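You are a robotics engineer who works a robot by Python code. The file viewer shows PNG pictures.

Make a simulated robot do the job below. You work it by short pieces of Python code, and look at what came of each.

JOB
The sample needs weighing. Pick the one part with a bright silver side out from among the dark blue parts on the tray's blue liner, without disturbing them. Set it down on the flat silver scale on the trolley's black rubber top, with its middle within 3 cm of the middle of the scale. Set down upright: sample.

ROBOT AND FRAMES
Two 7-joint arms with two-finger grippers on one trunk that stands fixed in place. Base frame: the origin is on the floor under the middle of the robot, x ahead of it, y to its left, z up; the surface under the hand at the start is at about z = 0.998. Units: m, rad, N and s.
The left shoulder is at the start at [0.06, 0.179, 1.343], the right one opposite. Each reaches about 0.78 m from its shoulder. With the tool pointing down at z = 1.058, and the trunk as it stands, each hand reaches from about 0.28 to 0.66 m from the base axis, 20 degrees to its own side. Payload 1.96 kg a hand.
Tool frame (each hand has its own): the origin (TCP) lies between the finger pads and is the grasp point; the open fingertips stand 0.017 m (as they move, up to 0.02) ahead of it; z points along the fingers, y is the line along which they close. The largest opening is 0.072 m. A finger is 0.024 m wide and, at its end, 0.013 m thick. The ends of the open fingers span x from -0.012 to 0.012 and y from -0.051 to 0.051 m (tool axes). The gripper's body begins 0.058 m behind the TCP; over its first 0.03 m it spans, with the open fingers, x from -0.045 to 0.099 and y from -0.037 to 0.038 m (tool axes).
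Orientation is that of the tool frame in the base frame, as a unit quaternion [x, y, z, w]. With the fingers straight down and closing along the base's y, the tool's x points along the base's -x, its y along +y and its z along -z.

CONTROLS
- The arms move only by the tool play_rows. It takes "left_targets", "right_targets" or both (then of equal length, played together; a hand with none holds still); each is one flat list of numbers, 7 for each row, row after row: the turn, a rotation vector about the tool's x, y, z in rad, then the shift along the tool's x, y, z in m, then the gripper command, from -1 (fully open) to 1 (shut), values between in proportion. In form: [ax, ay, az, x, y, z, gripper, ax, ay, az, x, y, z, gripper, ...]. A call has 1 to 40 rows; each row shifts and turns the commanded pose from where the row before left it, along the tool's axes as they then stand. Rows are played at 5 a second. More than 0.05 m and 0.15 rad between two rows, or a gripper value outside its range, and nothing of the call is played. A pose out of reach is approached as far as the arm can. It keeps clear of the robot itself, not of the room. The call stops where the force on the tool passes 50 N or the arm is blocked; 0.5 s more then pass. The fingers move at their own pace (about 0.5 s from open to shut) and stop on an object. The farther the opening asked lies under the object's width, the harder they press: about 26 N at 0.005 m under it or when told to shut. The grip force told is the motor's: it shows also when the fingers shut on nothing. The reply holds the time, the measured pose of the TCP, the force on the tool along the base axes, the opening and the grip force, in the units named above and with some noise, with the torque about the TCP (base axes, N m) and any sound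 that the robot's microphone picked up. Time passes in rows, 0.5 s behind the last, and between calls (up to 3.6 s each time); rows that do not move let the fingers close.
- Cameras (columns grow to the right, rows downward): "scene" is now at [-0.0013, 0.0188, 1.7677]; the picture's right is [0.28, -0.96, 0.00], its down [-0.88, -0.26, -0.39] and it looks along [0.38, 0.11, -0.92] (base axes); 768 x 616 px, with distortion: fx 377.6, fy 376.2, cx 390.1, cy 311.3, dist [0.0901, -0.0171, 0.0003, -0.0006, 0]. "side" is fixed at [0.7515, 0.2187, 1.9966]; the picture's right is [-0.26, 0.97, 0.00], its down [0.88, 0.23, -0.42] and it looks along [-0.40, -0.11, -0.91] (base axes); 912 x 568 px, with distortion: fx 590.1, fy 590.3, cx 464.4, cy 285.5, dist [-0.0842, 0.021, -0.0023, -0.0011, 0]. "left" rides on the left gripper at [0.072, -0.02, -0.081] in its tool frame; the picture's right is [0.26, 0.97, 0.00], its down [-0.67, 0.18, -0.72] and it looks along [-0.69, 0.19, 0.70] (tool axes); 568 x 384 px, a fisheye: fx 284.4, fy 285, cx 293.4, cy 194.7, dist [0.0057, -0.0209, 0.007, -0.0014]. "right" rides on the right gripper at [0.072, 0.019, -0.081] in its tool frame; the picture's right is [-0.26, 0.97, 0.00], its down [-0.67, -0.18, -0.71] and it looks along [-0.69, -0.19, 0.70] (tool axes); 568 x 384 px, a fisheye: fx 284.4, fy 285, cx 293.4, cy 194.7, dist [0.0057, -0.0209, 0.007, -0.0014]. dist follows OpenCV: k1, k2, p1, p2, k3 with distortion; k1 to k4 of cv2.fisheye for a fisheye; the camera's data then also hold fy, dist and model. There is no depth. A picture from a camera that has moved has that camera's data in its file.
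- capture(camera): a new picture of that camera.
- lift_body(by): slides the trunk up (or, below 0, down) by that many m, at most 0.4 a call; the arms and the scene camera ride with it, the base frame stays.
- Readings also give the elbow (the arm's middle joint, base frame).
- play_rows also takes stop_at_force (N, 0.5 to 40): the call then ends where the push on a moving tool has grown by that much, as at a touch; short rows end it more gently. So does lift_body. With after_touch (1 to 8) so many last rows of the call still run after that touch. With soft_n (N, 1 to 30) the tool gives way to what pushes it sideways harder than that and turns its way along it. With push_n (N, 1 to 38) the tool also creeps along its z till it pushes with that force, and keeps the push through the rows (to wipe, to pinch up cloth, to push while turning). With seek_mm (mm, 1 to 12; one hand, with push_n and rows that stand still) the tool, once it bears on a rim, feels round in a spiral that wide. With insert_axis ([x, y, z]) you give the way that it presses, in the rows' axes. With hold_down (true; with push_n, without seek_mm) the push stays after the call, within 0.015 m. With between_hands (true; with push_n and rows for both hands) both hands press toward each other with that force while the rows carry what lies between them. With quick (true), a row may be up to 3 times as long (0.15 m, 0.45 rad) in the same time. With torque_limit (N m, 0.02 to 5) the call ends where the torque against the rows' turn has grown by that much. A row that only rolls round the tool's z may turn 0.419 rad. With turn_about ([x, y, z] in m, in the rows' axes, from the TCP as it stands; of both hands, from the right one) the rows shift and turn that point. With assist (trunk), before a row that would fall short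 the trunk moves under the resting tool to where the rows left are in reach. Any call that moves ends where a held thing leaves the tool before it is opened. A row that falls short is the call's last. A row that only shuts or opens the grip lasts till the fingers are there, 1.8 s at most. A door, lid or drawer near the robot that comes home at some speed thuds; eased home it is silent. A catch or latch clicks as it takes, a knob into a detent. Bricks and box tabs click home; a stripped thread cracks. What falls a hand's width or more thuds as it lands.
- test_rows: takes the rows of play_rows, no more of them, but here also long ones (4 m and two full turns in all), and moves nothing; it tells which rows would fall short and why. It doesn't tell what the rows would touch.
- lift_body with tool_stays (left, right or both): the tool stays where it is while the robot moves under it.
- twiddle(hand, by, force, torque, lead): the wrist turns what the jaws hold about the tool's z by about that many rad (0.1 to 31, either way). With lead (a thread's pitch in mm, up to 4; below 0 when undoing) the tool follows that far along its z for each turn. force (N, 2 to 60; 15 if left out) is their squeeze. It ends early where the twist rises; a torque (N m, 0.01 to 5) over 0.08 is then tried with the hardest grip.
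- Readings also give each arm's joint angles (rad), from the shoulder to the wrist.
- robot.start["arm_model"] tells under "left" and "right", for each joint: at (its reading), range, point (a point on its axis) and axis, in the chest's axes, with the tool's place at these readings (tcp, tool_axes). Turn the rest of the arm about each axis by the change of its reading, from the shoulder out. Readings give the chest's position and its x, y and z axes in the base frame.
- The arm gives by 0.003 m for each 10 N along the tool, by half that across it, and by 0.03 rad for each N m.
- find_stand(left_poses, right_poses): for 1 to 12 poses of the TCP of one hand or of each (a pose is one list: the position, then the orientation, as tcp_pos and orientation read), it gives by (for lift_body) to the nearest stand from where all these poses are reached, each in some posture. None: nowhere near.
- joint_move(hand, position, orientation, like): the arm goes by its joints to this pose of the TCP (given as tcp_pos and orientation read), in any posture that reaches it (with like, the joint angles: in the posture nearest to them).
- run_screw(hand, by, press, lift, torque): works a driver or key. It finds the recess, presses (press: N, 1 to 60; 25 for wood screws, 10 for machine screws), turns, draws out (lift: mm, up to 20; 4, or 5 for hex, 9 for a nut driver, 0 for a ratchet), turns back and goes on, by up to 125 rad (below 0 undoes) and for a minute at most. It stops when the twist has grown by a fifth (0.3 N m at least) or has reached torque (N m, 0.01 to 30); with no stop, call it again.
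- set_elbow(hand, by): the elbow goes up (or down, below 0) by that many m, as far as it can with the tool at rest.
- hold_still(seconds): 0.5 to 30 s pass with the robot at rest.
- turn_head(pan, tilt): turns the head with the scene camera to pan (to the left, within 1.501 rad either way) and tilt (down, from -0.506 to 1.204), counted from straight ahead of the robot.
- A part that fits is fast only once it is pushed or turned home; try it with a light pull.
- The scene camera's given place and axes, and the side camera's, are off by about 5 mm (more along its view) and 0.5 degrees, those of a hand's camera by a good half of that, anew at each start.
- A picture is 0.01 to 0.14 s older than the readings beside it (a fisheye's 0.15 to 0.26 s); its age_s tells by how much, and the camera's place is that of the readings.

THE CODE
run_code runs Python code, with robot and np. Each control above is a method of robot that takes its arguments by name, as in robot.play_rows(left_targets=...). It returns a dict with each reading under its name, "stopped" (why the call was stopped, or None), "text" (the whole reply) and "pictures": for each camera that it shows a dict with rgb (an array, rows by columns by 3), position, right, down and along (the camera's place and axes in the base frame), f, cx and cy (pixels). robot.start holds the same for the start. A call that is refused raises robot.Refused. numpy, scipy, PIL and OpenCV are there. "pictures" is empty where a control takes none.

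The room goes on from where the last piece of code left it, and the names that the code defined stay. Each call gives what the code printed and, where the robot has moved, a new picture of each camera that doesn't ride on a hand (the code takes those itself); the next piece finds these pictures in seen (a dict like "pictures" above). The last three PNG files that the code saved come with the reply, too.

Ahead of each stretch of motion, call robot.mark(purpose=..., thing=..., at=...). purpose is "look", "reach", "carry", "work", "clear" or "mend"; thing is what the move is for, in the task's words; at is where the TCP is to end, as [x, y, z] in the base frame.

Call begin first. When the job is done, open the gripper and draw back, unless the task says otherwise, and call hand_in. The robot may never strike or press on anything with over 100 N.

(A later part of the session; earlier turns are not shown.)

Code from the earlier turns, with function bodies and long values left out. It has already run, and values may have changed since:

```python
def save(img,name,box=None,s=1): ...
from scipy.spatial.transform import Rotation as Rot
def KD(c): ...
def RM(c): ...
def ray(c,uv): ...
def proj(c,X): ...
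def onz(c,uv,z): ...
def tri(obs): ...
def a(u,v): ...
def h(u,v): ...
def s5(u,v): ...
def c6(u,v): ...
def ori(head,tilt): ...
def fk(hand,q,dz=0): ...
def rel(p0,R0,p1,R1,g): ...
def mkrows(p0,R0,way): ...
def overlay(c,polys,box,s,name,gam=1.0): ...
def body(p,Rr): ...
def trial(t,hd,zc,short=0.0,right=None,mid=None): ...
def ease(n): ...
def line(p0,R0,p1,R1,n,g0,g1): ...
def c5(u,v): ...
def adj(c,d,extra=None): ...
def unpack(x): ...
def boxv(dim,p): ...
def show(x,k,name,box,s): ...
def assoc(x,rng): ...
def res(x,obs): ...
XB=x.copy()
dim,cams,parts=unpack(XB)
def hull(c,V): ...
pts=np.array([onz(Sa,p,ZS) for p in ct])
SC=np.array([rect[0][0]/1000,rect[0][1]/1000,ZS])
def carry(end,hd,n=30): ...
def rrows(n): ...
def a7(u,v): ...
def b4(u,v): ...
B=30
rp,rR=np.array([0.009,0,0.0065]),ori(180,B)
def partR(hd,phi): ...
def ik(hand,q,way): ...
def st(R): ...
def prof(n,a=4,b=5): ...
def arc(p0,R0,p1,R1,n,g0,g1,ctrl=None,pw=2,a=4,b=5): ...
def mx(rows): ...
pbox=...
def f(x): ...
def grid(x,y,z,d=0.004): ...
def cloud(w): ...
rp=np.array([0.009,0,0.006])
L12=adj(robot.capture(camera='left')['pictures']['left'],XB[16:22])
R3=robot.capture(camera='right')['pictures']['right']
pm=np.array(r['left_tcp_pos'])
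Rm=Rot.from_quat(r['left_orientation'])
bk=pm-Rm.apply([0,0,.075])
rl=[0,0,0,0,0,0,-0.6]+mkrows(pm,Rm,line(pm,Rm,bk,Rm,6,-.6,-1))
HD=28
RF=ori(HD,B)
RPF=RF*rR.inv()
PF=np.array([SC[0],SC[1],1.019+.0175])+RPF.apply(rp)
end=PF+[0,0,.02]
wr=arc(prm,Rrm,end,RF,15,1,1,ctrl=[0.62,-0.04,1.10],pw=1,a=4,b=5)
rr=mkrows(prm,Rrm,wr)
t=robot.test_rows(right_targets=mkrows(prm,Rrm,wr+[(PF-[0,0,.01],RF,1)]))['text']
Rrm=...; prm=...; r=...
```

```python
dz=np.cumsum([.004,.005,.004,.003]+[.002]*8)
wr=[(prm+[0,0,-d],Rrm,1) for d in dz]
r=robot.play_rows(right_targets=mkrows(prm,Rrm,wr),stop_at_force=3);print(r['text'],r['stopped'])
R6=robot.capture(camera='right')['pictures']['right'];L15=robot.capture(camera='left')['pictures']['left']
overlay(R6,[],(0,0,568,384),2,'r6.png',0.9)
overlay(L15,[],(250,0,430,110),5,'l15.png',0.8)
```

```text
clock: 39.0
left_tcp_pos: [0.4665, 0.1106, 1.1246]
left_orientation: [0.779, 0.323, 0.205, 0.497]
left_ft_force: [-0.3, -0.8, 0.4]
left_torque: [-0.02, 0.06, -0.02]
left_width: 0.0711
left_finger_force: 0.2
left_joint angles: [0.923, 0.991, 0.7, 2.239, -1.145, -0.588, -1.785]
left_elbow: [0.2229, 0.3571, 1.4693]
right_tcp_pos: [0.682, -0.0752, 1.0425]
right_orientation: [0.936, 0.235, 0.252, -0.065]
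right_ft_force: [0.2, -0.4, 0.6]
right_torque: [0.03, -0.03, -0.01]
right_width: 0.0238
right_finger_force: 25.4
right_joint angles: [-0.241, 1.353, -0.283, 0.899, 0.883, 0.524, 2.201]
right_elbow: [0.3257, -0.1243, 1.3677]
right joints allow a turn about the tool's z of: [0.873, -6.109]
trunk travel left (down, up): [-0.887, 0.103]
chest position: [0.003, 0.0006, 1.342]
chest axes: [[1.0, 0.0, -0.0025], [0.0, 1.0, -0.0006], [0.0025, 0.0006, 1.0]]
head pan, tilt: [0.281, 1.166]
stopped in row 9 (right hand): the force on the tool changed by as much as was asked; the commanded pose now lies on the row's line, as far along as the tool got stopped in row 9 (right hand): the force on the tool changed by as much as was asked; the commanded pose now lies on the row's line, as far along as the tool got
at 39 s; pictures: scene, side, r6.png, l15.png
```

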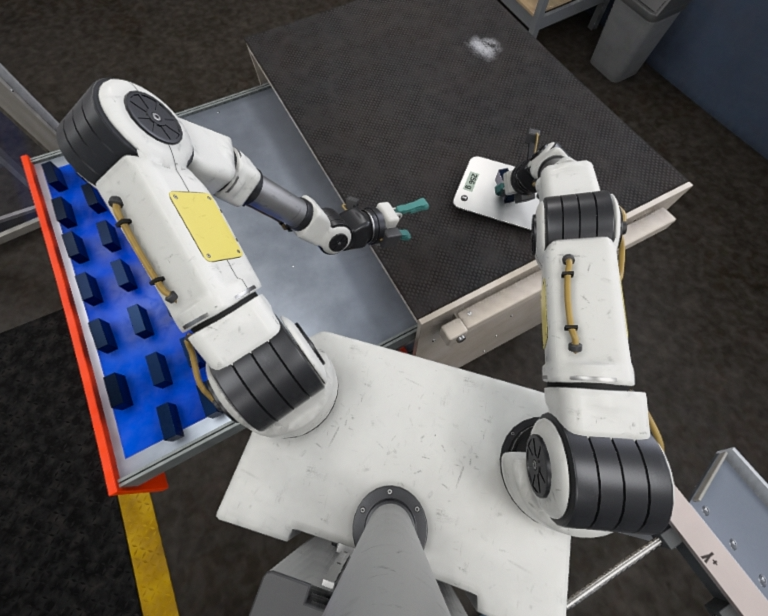

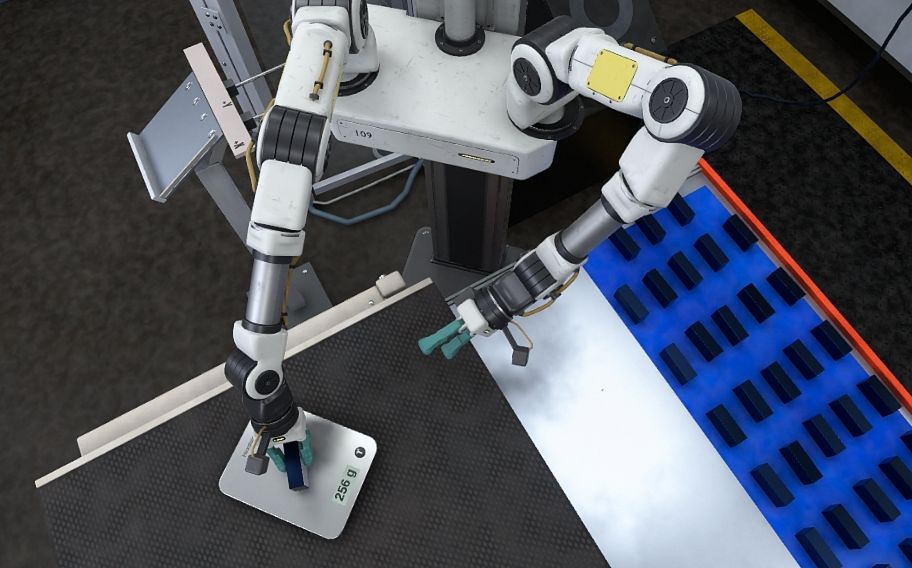

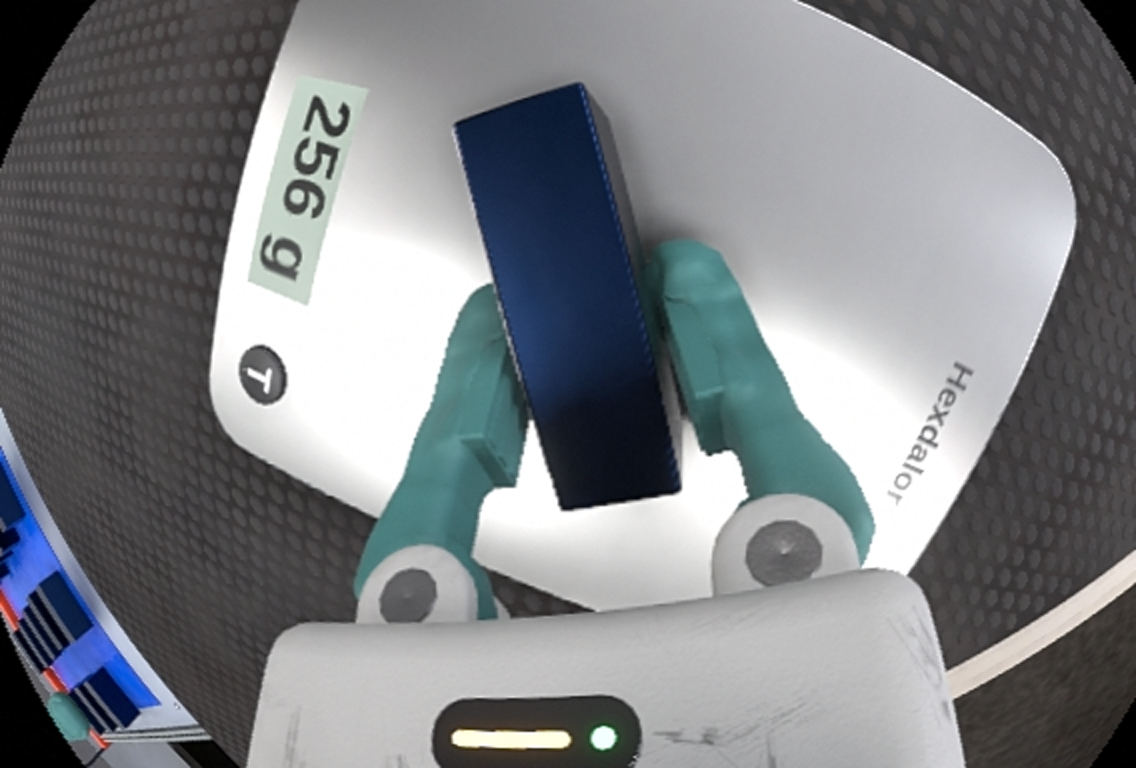

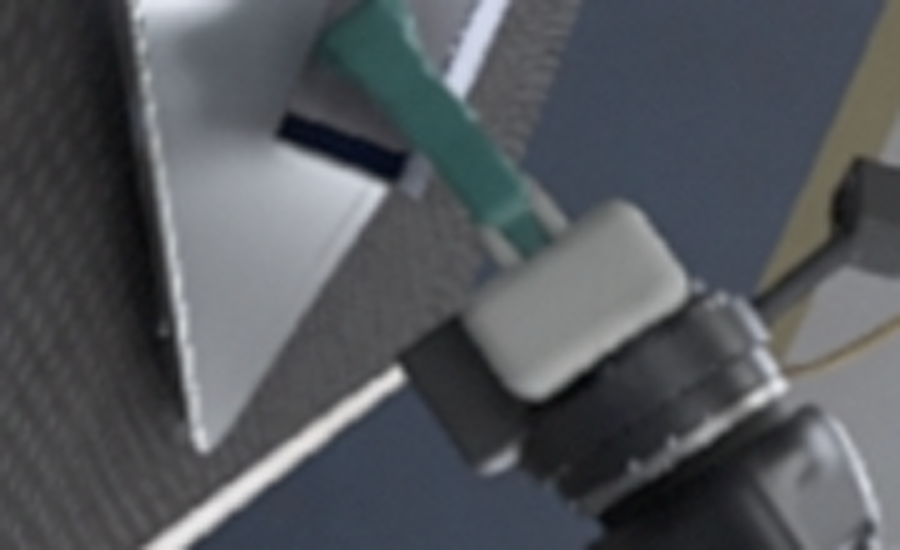

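```python
prm=np.array(r['right_tcp_pos']);Rrm=Rot.from_quat(r['right_orientation'])
bk=prm-Rrm.apply([0,0,.125])
rr=[0,0,0,0,0,0,-0.5]+mkrows(prm,Rrm,line(prm,Rrm,bk,Rrm,8,-.5,-1))
t=robot.test_rows(right_targets=rr)['text'];print(t)
if t.startswith('every'):
    robot.mark(purpose='clear',thing='sample',at=[float(v) for v in bk])
    r=robot.play_rows(right_targets=rr);print(r['text'],r['stopped'])
    R7=robot.capture(camera='right')['pictures']['right']
    S9=adj(robot.capture(camera='side')['pictures']['side'],XB[4:10])
    Pn=np.array([SC[0],SC[1],1.019+.0175])
    circ=SC+0.03*np.array([[np.cos(v),np.sin(v),0] for v in np.linspace(0,6.28,40)])
    overlay(R7,[(hull(R7,pbox(Pn,RPF)),(255,0,0)),(pts,(0,255,0))],(0,0,568,384),2,'r7.png',0.9)
    overlay(S9,[(hull(S9,pbox(Pn,RPF)),(255,0,0)),(circ,(0,255,0))],(200,380,400,560),5,'s9.png',0.9)
    overlay(S9,[(hull(S9,boxv(dim,p)),(255,60,0)) for p in parts[1:]],(560,170,912,568),2.5,'t9.png',0.8)
```

```text
every row is in reach
clock: 41.6
left_tcp_pos: [0.4665, 0.1106, 1.1246]
left_orientation: [0.779, 0.323, 0.205, 0.497]
left_ft_force: [0.2, 0.4, -0.5]
left_torque: [0.0, 0.0, 0.01]
left_width: 0.0711
left_finger_force: 0.1
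left_joint angles: [0.923, 0.991, 0.702, 2.238, -1.145, -0.586, -1.784]
left_elbow: [0.2229, 0.3571, 1.4693]
right_tcp_pos: [0.6278, -0.1046, 1.1501]
right_orientation: [0.937, 0.235, 0.252, -0.063]
right_ft_force: [0.1, -0.6, 0.3]
right_torque: [0.0, 0.03, 0.03]
right_width: 0.0715
right_finger_force: 0.1
right_joint angles: [-0.243, 0.86, -0.258, 1.45, 0.88, 0.496, 2.056]
right_elbow: [0.2818, -0.1332, 1.4938]
right joints allow a turn about the tool's z of: [1.047, -6.283]
trunk travel left (down, up): [-0.887, 0.103]
chest position: [0.0027, 0.001, 1.3418]
chest axes: [[1.0, 0.0, -0.0023], [0.0, 1.0, -0.0006], [0.0023, 0.0006, 1.0]]
head pan, tilt: [0.281, 1.166] None
at 42 s; pictures: scene, side, r7.png, s9.png, t9.png
```

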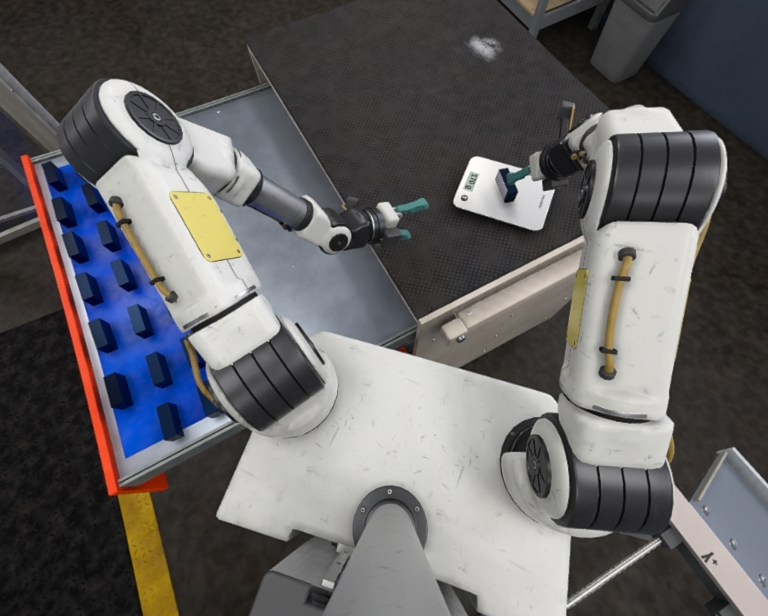

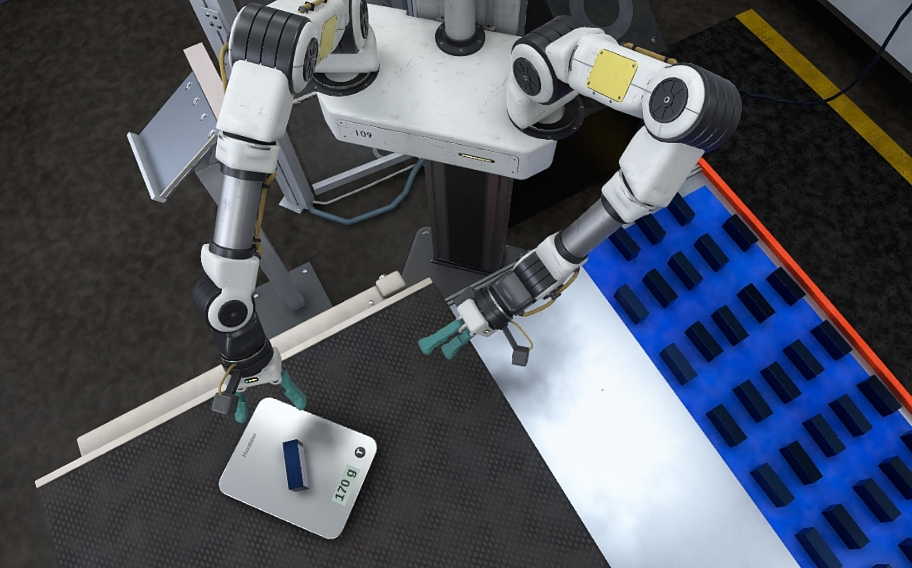

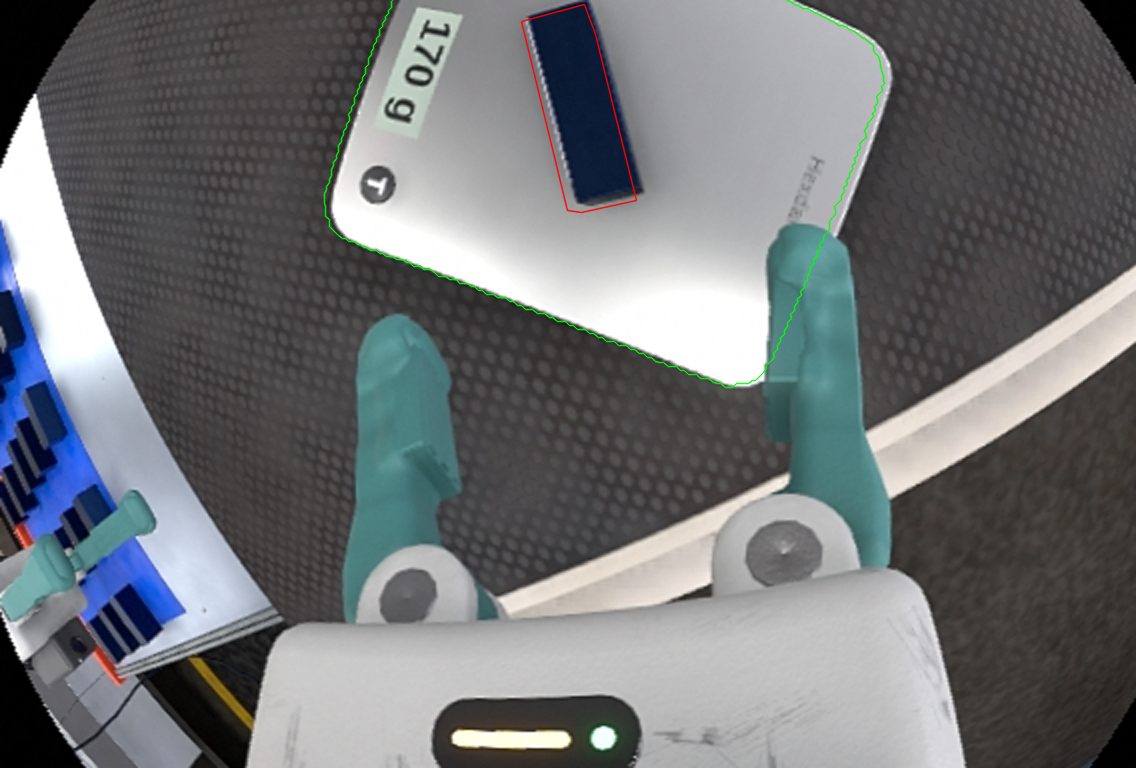

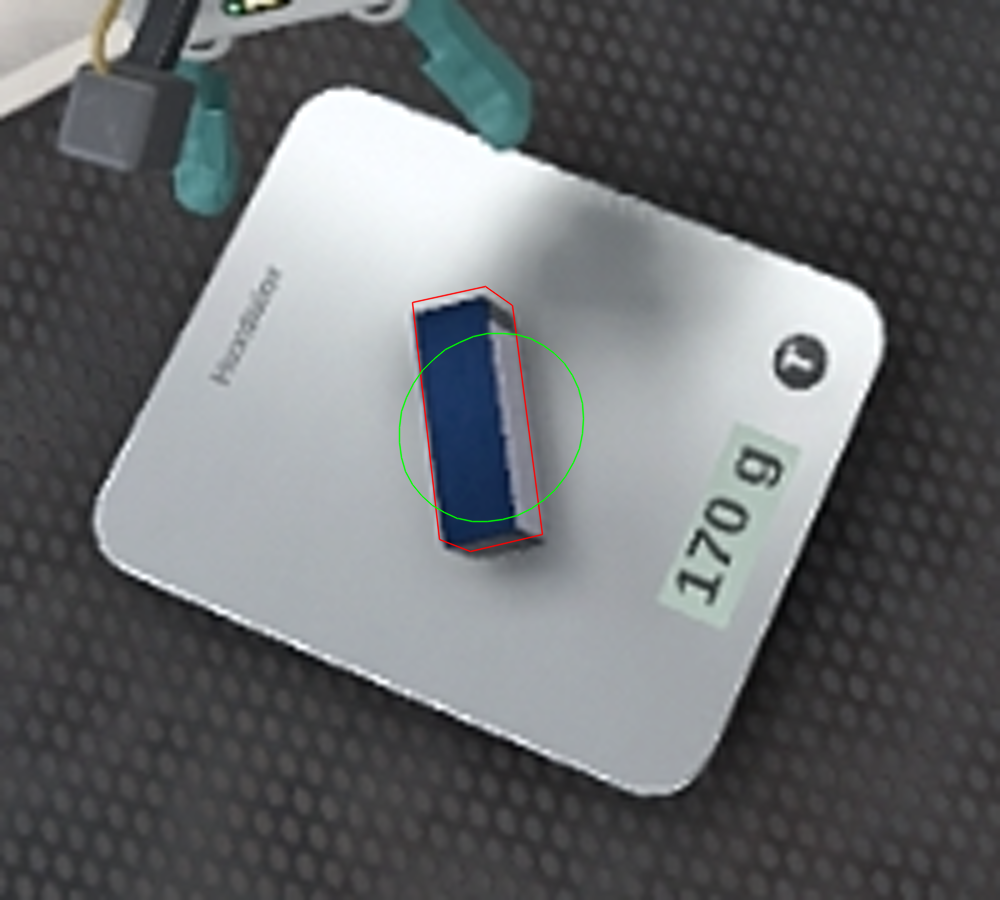

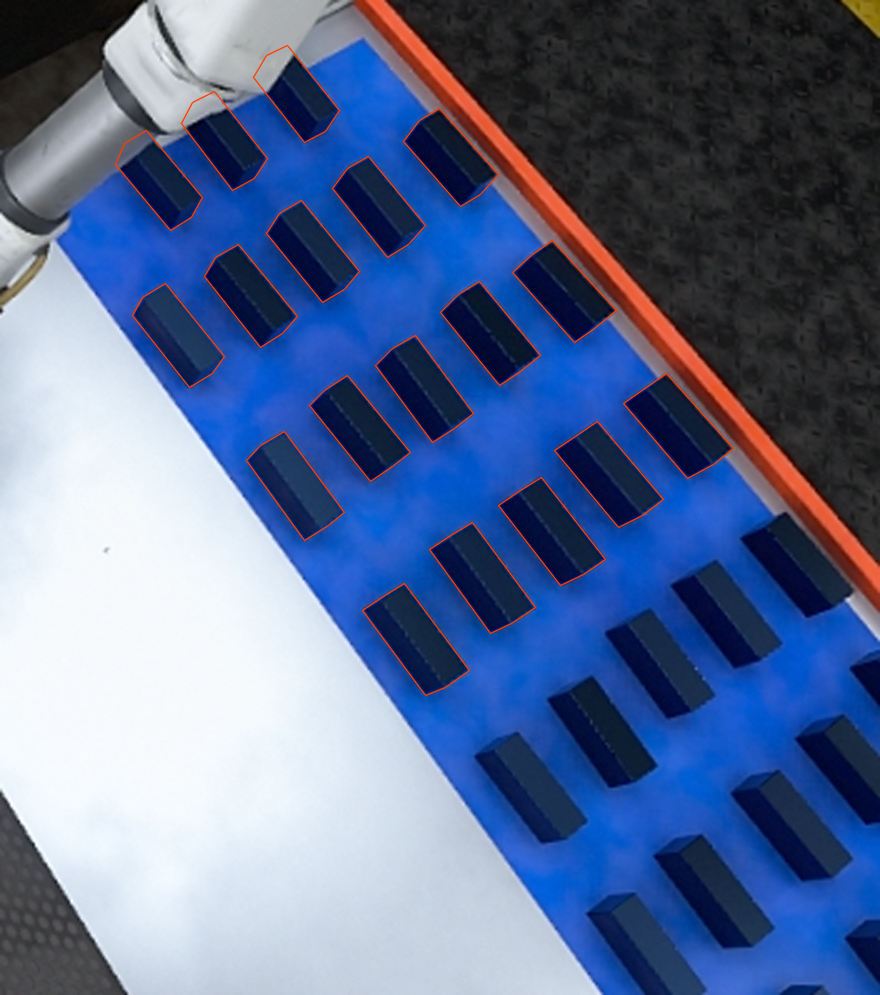

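Request:
hand_in()

```text
Handed in.
```

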